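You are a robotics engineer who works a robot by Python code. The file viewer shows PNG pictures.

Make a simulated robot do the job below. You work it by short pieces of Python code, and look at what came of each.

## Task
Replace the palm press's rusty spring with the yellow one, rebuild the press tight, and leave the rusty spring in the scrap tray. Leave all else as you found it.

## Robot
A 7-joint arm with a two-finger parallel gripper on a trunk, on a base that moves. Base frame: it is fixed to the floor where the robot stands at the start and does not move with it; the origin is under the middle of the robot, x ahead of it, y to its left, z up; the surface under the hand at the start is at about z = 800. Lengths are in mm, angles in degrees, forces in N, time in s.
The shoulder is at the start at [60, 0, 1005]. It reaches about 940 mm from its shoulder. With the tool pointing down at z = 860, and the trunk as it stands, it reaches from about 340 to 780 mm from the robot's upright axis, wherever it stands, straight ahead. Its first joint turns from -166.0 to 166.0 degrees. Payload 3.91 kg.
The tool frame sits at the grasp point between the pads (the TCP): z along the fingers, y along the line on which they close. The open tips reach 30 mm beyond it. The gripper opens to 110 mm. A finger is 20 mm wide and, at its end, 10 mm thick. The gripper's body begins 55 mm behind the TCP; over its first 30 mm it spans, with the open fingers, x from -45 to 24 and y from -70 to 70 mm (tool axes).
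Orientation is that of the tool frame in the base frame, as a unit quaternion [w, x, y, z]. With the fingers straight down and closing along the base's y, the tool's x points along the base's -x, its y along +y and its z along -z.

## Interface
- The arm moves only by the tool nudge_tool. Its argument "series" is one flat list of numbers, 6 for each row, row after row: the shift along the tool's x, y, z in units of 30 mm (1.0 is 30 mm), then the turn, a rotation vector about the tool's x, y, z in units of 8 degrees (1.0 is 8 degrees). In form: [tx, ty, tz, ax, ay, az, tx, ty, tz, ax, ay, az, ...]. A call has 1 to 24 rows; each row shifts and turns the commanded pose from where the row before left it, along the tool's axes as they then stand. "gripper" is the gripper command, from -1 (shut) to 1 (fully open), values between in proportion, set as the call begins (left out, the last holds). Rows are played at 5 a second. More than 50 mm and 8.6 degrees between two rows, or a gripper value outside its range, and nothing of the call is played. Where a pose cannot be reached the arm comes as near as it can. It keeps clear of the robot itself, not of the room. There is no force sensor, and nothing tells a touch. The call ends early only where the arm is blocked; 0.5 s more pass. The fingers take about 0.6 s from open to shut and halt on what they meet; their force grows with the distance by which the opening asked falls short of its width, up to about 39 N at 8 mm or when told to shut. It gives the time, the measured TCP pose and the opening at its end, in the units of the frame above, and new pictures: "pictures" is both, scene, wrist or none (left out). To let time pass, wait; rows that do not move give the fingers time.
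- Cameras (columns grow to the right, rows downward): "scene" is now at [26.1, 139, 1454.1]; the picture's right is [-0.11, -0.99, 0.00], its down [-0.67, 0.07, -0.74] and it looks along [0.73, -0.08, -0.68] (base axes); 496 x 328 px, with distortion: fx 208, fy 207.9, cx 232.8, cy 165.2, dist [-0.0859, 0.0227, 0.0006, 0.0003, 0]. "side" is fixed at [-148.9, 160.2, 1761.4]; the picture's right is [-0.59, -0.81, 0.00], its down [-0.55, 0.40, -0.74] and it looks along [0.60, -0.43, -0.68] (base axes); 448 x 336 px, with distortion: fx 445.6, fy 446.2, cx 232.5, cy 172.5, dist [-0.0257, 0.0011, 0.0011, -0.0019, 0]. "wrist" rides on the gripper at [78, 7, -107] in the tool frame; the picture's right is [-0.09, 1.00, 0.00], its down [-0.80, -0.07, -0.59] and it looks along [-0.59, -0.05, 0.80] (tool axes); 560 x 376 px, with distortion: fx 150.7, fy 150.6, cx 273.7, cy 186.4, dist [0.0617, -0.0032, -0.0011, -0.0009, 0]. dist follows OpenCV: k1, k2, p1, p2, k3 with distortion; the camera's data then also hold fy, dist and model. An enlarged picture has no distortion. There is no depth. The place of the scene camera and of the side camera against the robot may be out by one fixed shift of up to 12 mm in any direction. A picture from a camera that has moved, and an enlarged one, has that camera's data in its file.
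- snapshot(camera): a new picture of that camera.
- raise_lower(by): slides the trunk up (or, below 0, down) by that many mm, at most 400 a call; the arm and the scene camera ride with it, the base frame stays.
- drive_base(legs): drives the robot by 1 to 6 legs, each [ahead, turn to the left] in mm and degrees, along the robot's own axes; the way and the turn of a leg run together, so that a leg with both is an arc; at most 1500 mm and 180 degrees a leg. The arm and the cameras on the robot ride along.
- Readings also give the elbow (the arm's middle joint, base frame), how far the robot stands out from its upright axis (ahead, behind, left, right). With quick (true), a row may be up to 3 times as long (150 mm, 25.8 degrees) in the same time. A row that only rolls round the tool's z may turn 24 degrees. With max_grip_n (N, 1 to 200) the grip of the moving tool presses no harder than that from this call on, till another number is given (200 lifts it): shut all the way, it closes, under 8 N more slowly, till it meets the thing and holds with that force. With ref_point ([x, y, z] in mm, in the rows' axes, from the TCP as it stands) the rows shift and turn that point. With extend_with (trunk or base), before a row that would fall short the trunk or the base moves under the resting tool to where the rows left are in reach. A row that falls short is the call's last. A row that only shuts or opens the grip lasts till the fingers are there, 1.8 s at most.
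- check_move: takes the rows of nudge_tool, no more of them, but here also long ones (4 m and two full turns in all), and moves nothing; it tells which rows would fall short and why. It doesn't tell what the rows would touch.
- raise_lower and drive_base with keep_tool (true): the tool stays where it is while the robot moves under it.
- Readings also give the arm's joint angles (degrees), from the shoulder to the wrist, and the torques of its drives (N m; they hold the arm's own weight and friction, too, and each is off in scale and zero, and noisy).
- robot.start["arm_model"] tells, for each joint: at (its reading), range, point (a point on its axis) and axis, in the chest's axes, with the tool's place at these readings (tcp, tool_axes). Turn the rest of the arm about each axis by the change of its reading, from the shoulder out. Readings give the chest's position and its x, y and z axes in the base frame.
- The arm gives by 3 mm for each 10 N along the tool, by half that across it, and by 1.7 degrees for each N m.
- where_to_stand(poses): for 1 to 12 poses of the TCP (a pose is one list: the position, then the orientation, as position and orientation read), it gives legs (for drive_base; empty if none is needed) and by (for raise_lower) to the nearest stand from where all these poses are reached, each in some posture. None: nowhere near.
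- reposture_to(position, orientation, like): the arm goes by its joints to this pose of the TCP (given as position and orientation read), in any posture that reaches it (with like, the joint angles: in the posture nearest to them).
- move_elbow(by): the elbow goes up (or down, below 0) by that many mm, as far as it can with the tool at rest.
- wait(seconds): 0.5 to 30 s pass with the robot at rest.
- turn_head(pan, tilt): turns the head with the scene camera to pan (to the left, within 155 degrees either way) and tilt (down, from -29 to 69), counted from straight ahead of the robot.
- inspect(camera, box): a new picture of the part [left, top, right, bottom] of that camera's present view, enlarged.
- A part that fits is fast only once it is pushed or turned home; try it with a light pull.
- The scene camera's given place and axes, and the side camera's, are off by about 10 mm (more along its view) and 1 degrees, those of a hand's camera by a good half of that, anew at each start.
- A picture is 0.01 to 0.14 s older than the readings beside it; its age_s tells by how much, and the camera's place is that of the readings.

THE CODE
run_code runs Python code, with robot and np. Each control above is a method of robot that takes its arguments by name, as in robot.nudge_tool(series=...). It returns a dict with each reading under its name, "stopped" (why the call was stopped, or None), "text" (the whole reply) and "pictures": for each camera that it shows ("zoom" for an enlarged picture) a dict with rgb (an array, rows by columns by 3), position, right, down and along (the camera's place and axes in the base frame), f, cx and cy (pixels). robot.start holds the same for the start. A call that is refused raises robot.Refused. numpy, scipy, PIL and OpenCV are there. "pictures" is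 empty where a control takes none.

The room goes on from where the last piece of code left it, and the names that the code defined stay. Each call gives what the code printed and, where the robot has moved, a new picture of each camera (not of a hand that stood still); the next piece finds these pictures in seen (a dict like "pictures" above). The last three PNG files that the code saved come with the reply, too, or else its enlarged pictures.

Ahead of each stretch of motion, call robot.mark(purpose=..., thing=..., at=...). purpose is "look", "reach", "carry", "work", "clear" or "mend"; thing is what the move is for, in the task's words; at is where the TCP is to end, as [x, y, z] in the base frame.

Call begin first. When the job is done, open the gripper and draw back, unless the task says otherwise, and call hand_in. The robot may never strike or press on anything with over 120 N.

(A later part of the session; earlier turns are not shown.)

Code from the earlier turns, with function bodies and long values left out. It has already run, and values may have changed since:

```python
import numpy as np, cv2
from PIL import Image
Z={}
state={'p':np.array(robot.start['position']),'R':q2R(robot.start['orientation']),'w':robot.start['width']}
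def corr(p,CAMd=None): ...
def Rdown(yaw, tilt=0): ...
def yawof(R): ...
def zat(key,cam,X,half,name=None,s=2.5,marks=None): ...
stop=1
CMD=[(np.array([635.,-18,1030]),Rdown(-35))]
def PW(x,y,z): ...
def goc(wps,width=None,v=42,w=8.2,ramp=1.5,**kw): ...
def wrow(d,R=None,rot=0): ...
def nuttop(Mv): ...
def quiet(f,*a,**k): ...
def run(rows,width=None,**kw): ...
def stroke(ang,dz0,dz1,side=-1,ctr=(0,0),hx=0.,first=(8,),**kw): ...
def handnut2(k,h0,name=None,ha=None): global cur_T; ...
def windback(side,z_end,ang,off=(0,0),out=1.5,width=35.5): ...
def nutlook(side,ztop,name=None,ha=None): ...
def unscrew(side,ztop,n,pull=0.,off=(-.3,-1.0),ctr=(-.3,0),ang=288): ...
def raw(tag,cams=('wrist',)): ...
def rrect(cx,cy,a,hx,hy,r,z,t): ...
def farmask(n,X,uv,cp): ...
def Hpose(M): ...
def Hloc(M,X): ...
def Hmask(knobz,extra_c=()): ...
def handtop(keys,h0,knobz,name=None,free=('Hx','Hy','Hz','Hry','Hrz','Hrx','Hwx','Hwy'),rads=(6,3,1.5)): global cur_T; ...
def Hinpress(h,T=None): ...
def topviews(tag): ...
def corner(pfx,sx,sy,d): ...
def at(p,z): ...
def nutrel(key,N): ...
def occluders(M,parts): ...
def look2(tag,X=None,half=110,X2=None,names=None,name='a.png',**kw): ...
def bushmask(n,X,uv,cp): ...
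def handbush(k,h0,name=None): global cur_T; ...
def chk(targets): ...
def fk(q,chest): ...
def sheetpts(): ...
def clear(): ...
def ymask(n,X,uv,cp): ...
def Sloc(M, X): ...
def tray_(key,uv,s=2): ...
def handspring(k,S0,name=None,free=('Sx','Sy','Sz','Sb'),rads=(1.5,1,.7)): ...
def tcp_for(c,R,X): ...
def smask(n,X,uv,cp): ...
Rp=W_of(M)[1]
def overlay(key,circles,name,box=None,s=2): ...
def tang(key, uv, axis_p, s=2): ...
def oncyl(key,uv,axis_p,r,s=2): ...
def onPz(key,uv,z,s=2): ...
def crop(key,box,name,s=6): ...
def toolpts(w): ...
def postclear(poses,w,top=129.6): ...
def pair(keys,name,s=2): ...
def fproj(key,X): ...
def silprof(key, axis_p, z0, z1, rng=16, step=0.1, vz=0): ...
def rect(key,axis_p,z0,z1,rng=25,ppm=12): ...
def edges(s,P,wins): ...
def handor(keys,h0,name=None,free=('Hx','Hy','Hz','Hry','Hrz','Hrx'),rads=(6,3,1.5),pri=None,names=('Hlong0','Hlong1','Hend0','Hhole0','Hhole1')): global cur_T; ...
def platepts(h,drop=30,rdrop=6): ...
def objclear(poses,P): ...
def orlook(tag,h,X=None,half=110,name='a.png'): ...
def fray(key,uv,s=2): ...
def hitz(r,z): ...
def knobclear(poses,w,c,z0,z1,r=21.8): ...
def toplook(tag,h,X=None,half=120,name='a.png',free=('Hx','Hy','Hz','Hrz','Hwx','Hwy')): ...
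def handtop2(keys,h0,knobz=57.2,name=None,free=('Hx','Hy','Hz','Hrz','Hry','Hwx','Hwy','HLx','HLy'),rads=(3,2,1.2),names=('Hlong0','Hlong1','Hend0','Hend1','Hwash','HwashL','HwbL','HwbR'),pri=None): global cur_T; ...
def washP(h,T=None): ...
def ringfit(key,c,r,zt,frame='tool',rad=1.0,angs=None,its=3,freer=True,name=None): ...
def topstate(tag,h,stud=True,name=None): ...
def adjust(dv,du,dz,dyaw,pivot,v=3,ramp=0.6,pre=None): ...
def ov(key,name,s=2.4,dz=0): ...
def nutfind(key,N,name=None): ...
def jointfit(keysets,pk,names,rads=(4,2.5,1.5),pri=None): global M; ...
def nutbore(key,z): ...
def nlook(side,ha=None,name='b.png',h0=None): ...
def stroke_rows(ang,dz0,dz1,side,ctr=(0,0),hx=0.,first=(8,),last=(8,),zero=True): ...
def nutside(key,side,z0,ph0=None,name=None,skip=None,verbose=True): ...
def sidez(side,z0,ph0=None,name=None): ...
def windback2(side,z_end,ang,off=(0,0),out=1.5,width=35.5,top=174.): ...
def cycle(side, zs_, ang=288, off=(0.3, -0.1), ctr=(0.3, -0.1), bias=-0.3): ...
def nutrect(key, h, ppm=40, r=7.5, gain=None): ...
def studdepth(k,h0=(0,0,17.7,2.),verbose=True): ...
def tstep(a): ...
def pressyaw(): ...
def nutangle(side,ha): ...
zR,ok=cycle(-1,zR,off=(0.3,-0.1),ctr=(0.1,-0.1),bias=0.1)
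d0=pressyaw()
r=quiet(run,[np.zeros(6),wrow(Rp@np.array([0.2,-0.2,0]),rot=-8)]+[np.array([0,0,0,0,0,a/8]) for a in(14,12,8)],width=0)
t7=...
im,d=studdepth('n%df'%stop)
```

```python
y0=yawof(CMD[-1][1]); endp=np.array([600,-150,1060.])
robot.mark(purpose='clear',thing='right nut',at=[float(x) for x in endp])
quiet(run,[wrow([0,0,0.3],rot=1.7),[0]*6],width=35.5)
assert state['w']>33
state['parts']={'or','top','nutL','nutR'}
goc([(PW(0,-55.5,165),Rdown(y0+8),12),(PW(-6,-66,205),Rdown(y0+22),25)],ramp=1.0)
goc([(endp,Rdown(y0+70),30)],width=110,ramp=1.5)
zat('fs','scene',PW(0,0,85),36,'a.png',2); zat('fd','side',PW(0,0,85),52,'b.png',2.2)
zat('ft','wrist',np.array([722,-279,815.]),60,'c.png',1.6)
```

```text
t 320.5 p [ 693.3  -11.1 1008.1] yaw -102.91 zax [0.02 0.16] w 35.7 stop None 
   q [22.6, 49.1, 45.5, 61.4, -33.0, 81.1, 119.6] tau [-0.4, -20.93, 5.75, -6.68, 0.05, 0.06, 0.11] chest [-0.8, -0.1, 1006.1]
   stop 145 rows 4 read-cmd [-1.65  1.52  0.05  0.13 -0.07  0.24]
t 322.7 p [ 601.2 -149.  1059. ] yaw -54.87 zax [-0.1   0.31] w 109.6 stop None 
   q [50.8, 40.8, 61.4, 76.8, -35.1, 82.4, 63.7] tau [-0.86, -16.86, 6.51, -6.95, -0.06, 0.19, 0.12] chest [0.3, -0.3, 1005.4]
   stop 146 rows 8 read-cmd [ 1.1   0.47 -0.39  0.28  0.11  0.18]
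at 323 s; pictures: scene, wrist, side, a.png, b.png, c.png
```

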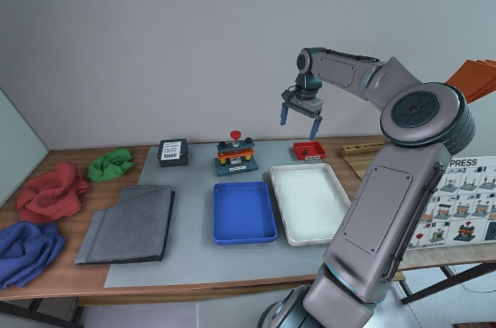

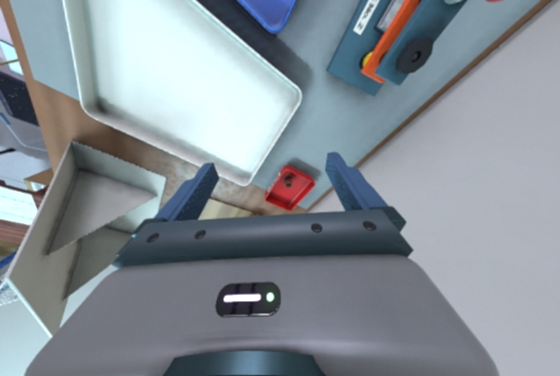

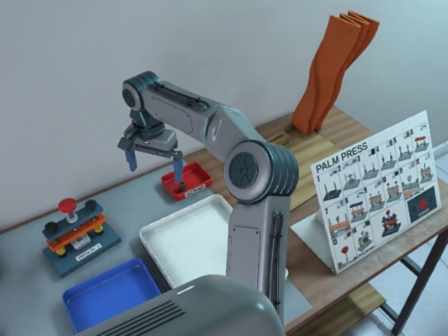

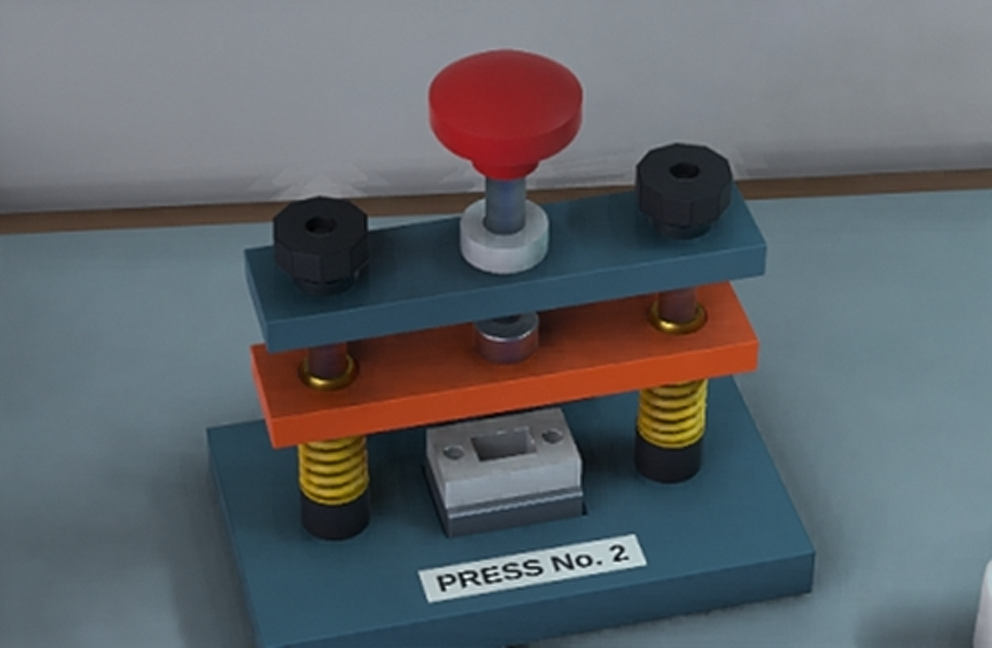

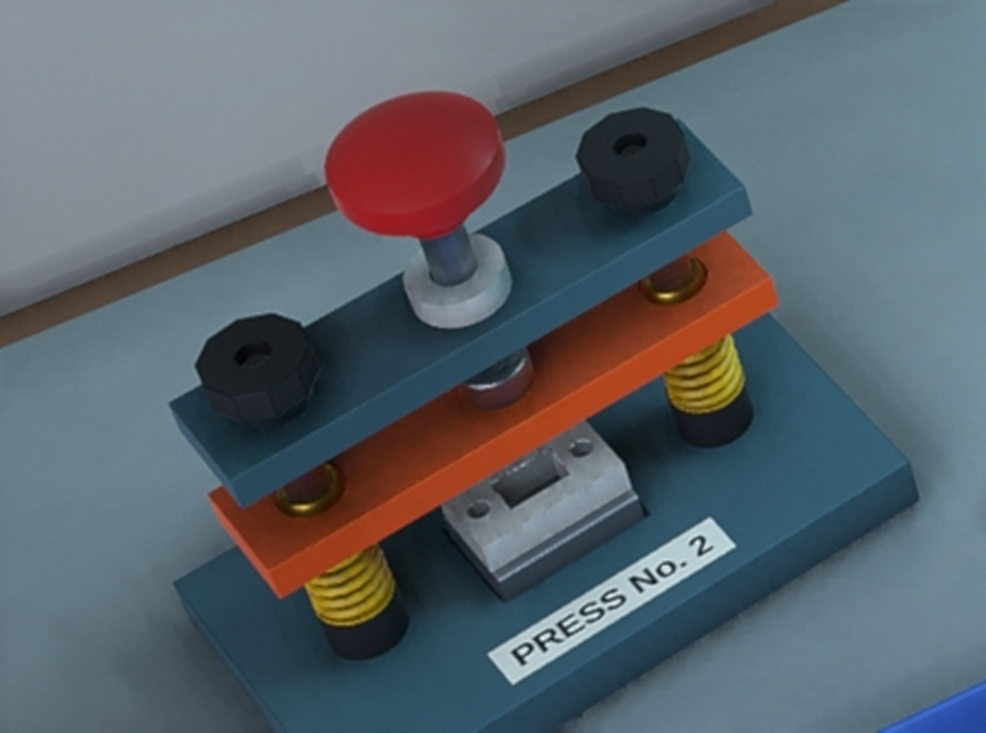

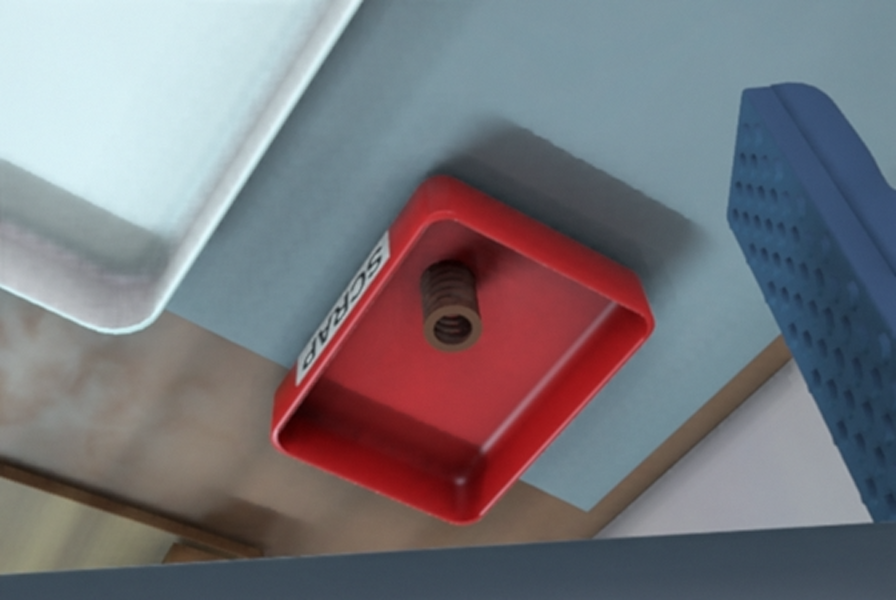

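```python
def view(key,ctr,hw,hh,ppm=4):
    c=corr(Z[key]); d=ctr-c['position']; d/=np.linalg.norm(d); r_=np.cross(d,[0,0,1.]); r_/=np.linalg.norm(r_); dn=np.cross(d,r_)
    U_,V_=np.meshgrid(np.arange(-hw,hw,1/ppm),np.arange(-hh,hh,1/ppm)); X=ctr+U_.reshape(-1,1)*r_+V_.reshape(-1,1)*dn; uv=fproj(key,X).astype(np.float32)
    return cv2.remap(Z[key]['rgb'],uv[:,0].reshape(U_.shape),uv[:,1].reshape(U_.shape),cv2.INTER_CUBIC)
ctr=PW(0,0,85)
top=np.hstack([view(k,ctr,105,95,3.4) for k in('side0','fd')]); bot=np.hstack([view(k,ctr,105,95,3.4) for k in('scene0','fs')])
Image.fromarray(np.vstack([top,bot])).save('a.png')
nutside('fd',1,132.9,None); nutside('fd',-1,132.9,None)
a0_=robot.start['pictures']; now={c:robot.snapshot(camera=c)['pictures'][c]['rgb'] for c in('scene','side')}
up=lambda im,s:cv2.resize(im,None,fx=s,fy=s,interpolation=cv2.INTER_CUBIC)
Image.fromarray(np.vstack([np.hstack([up(a0_['scene']['rgb'],1.55),up(now['scene'],1.55)])])).save('b.png')
Image.fromarray(np.hstack([up(a0_['side']['rgb'],1.7),up(now['side'],1.7)])).save('c.png')
```

```text
fd z 133.26 phase 25.8 du 0.30mm inl 31/32
fd z 133.31 phase 28.9 du -0.05mm inl 36/41
at 323 s; pictures: a.png, b.png, c.png
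```

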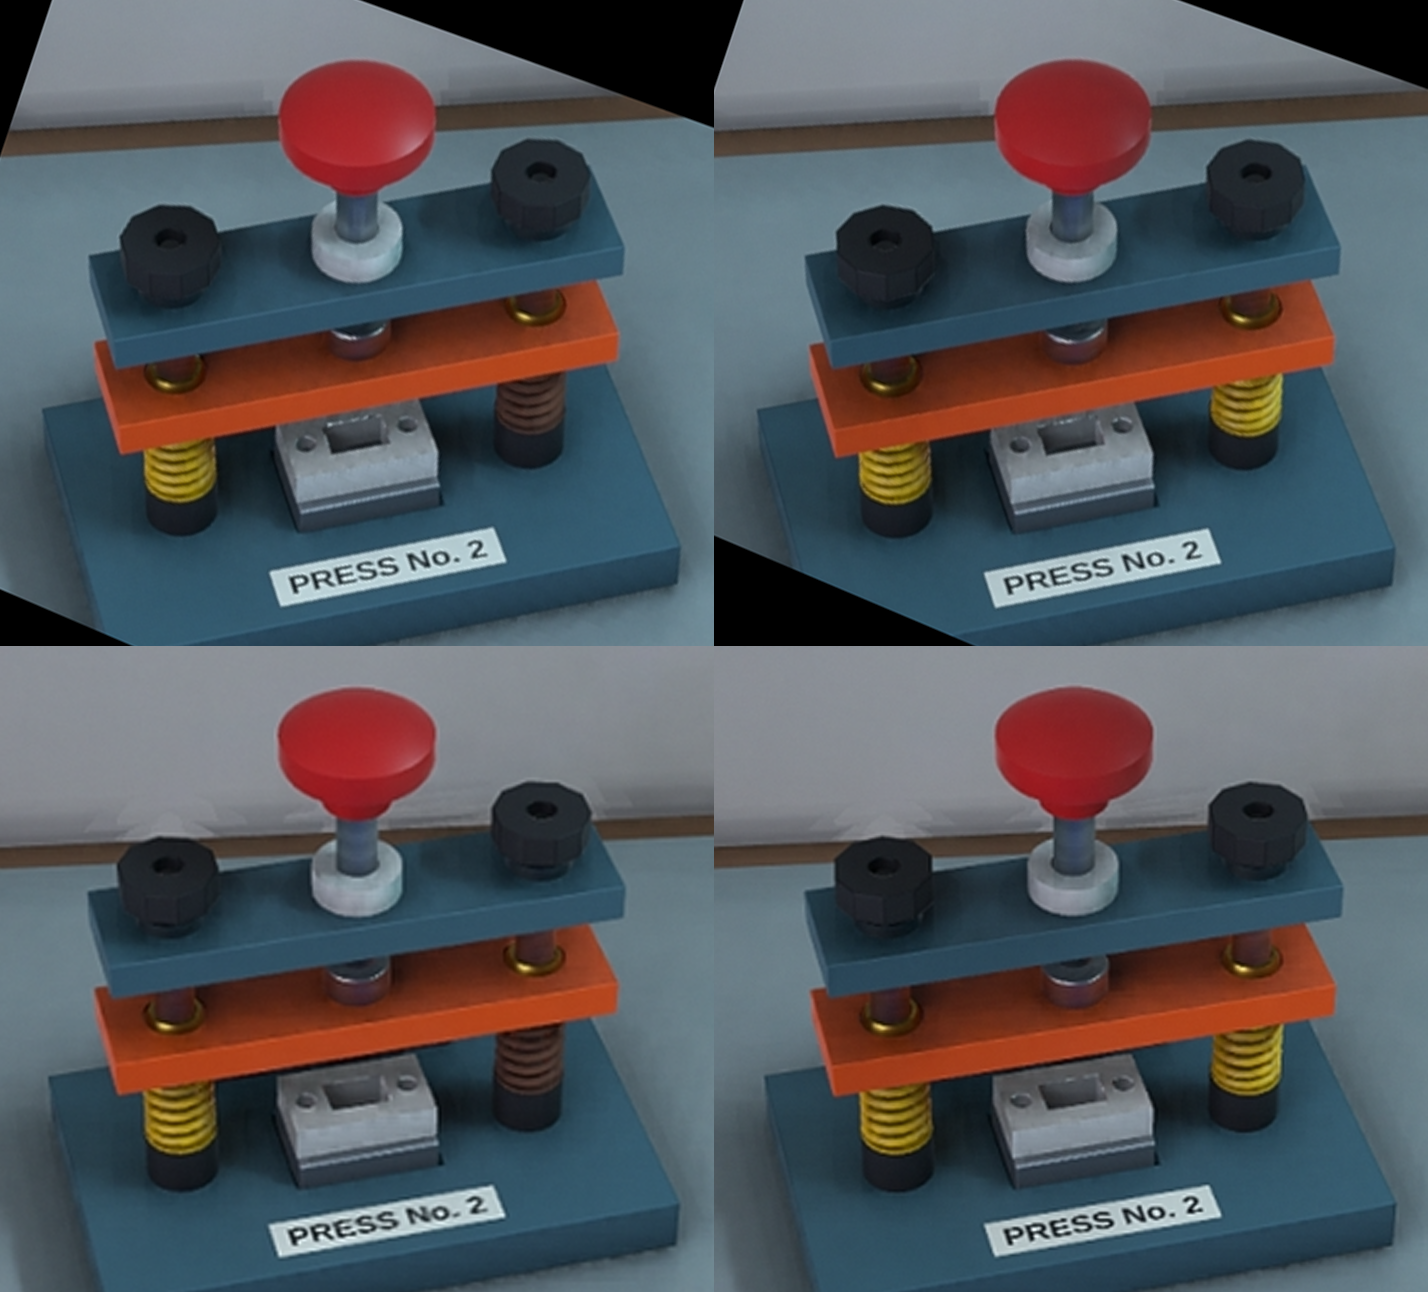

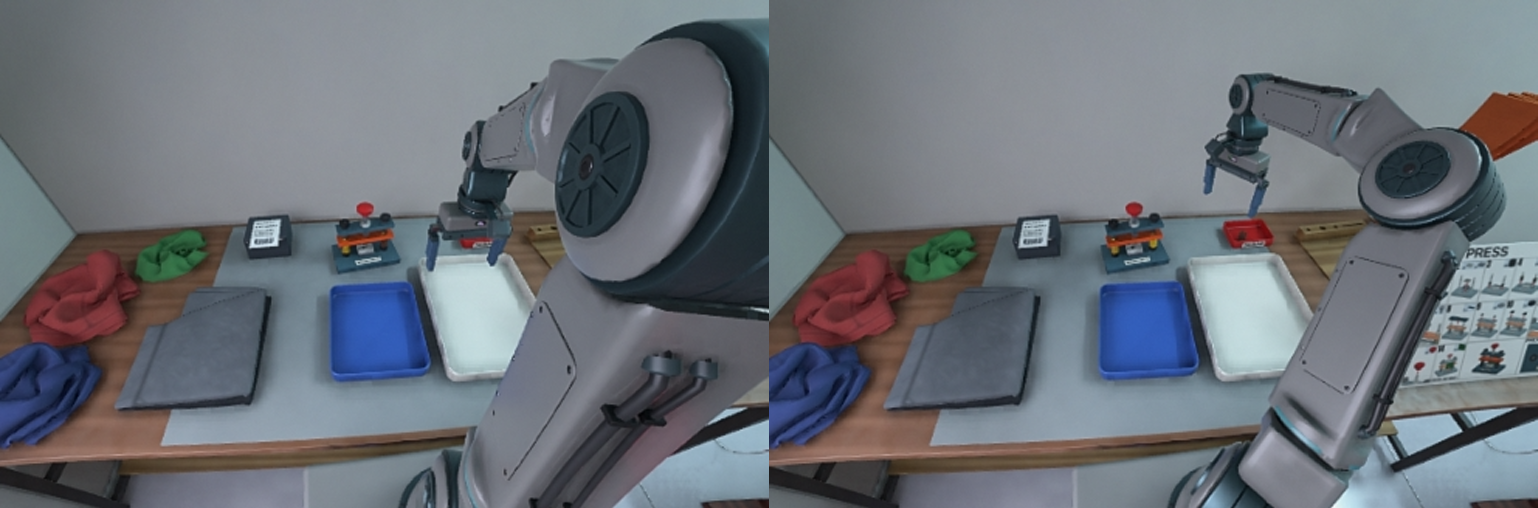

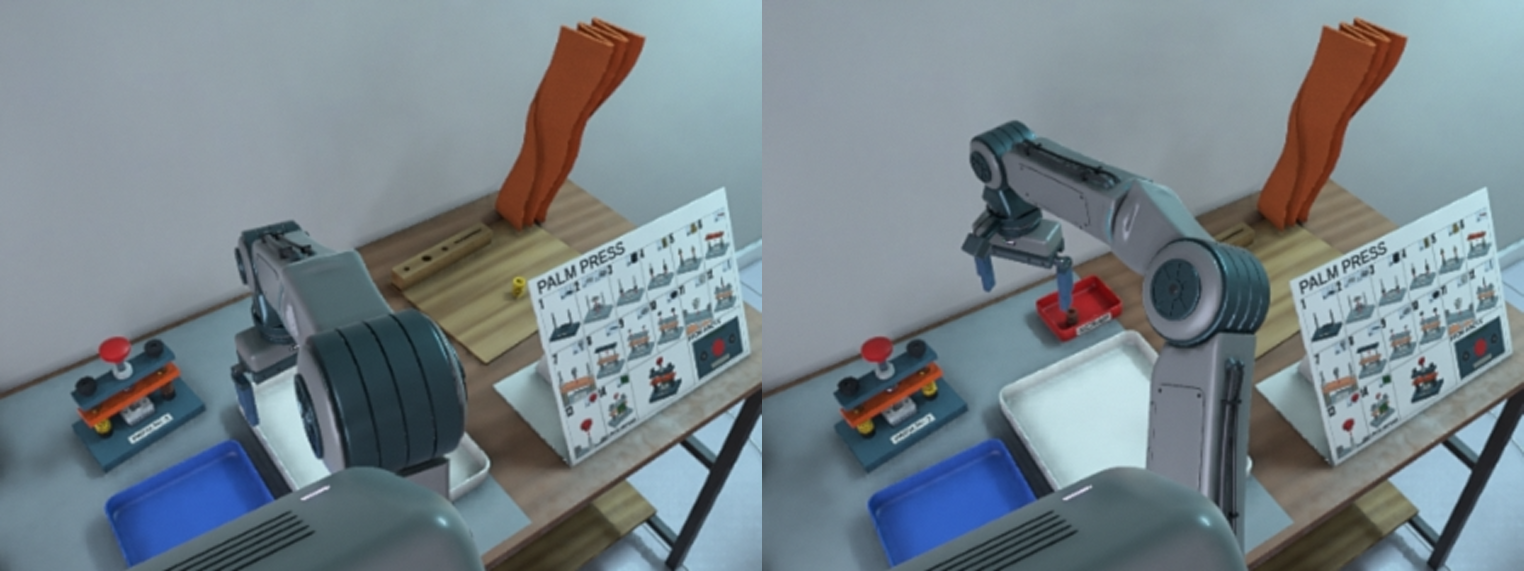

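Request:
hand_in()

```text
Handed in.
```

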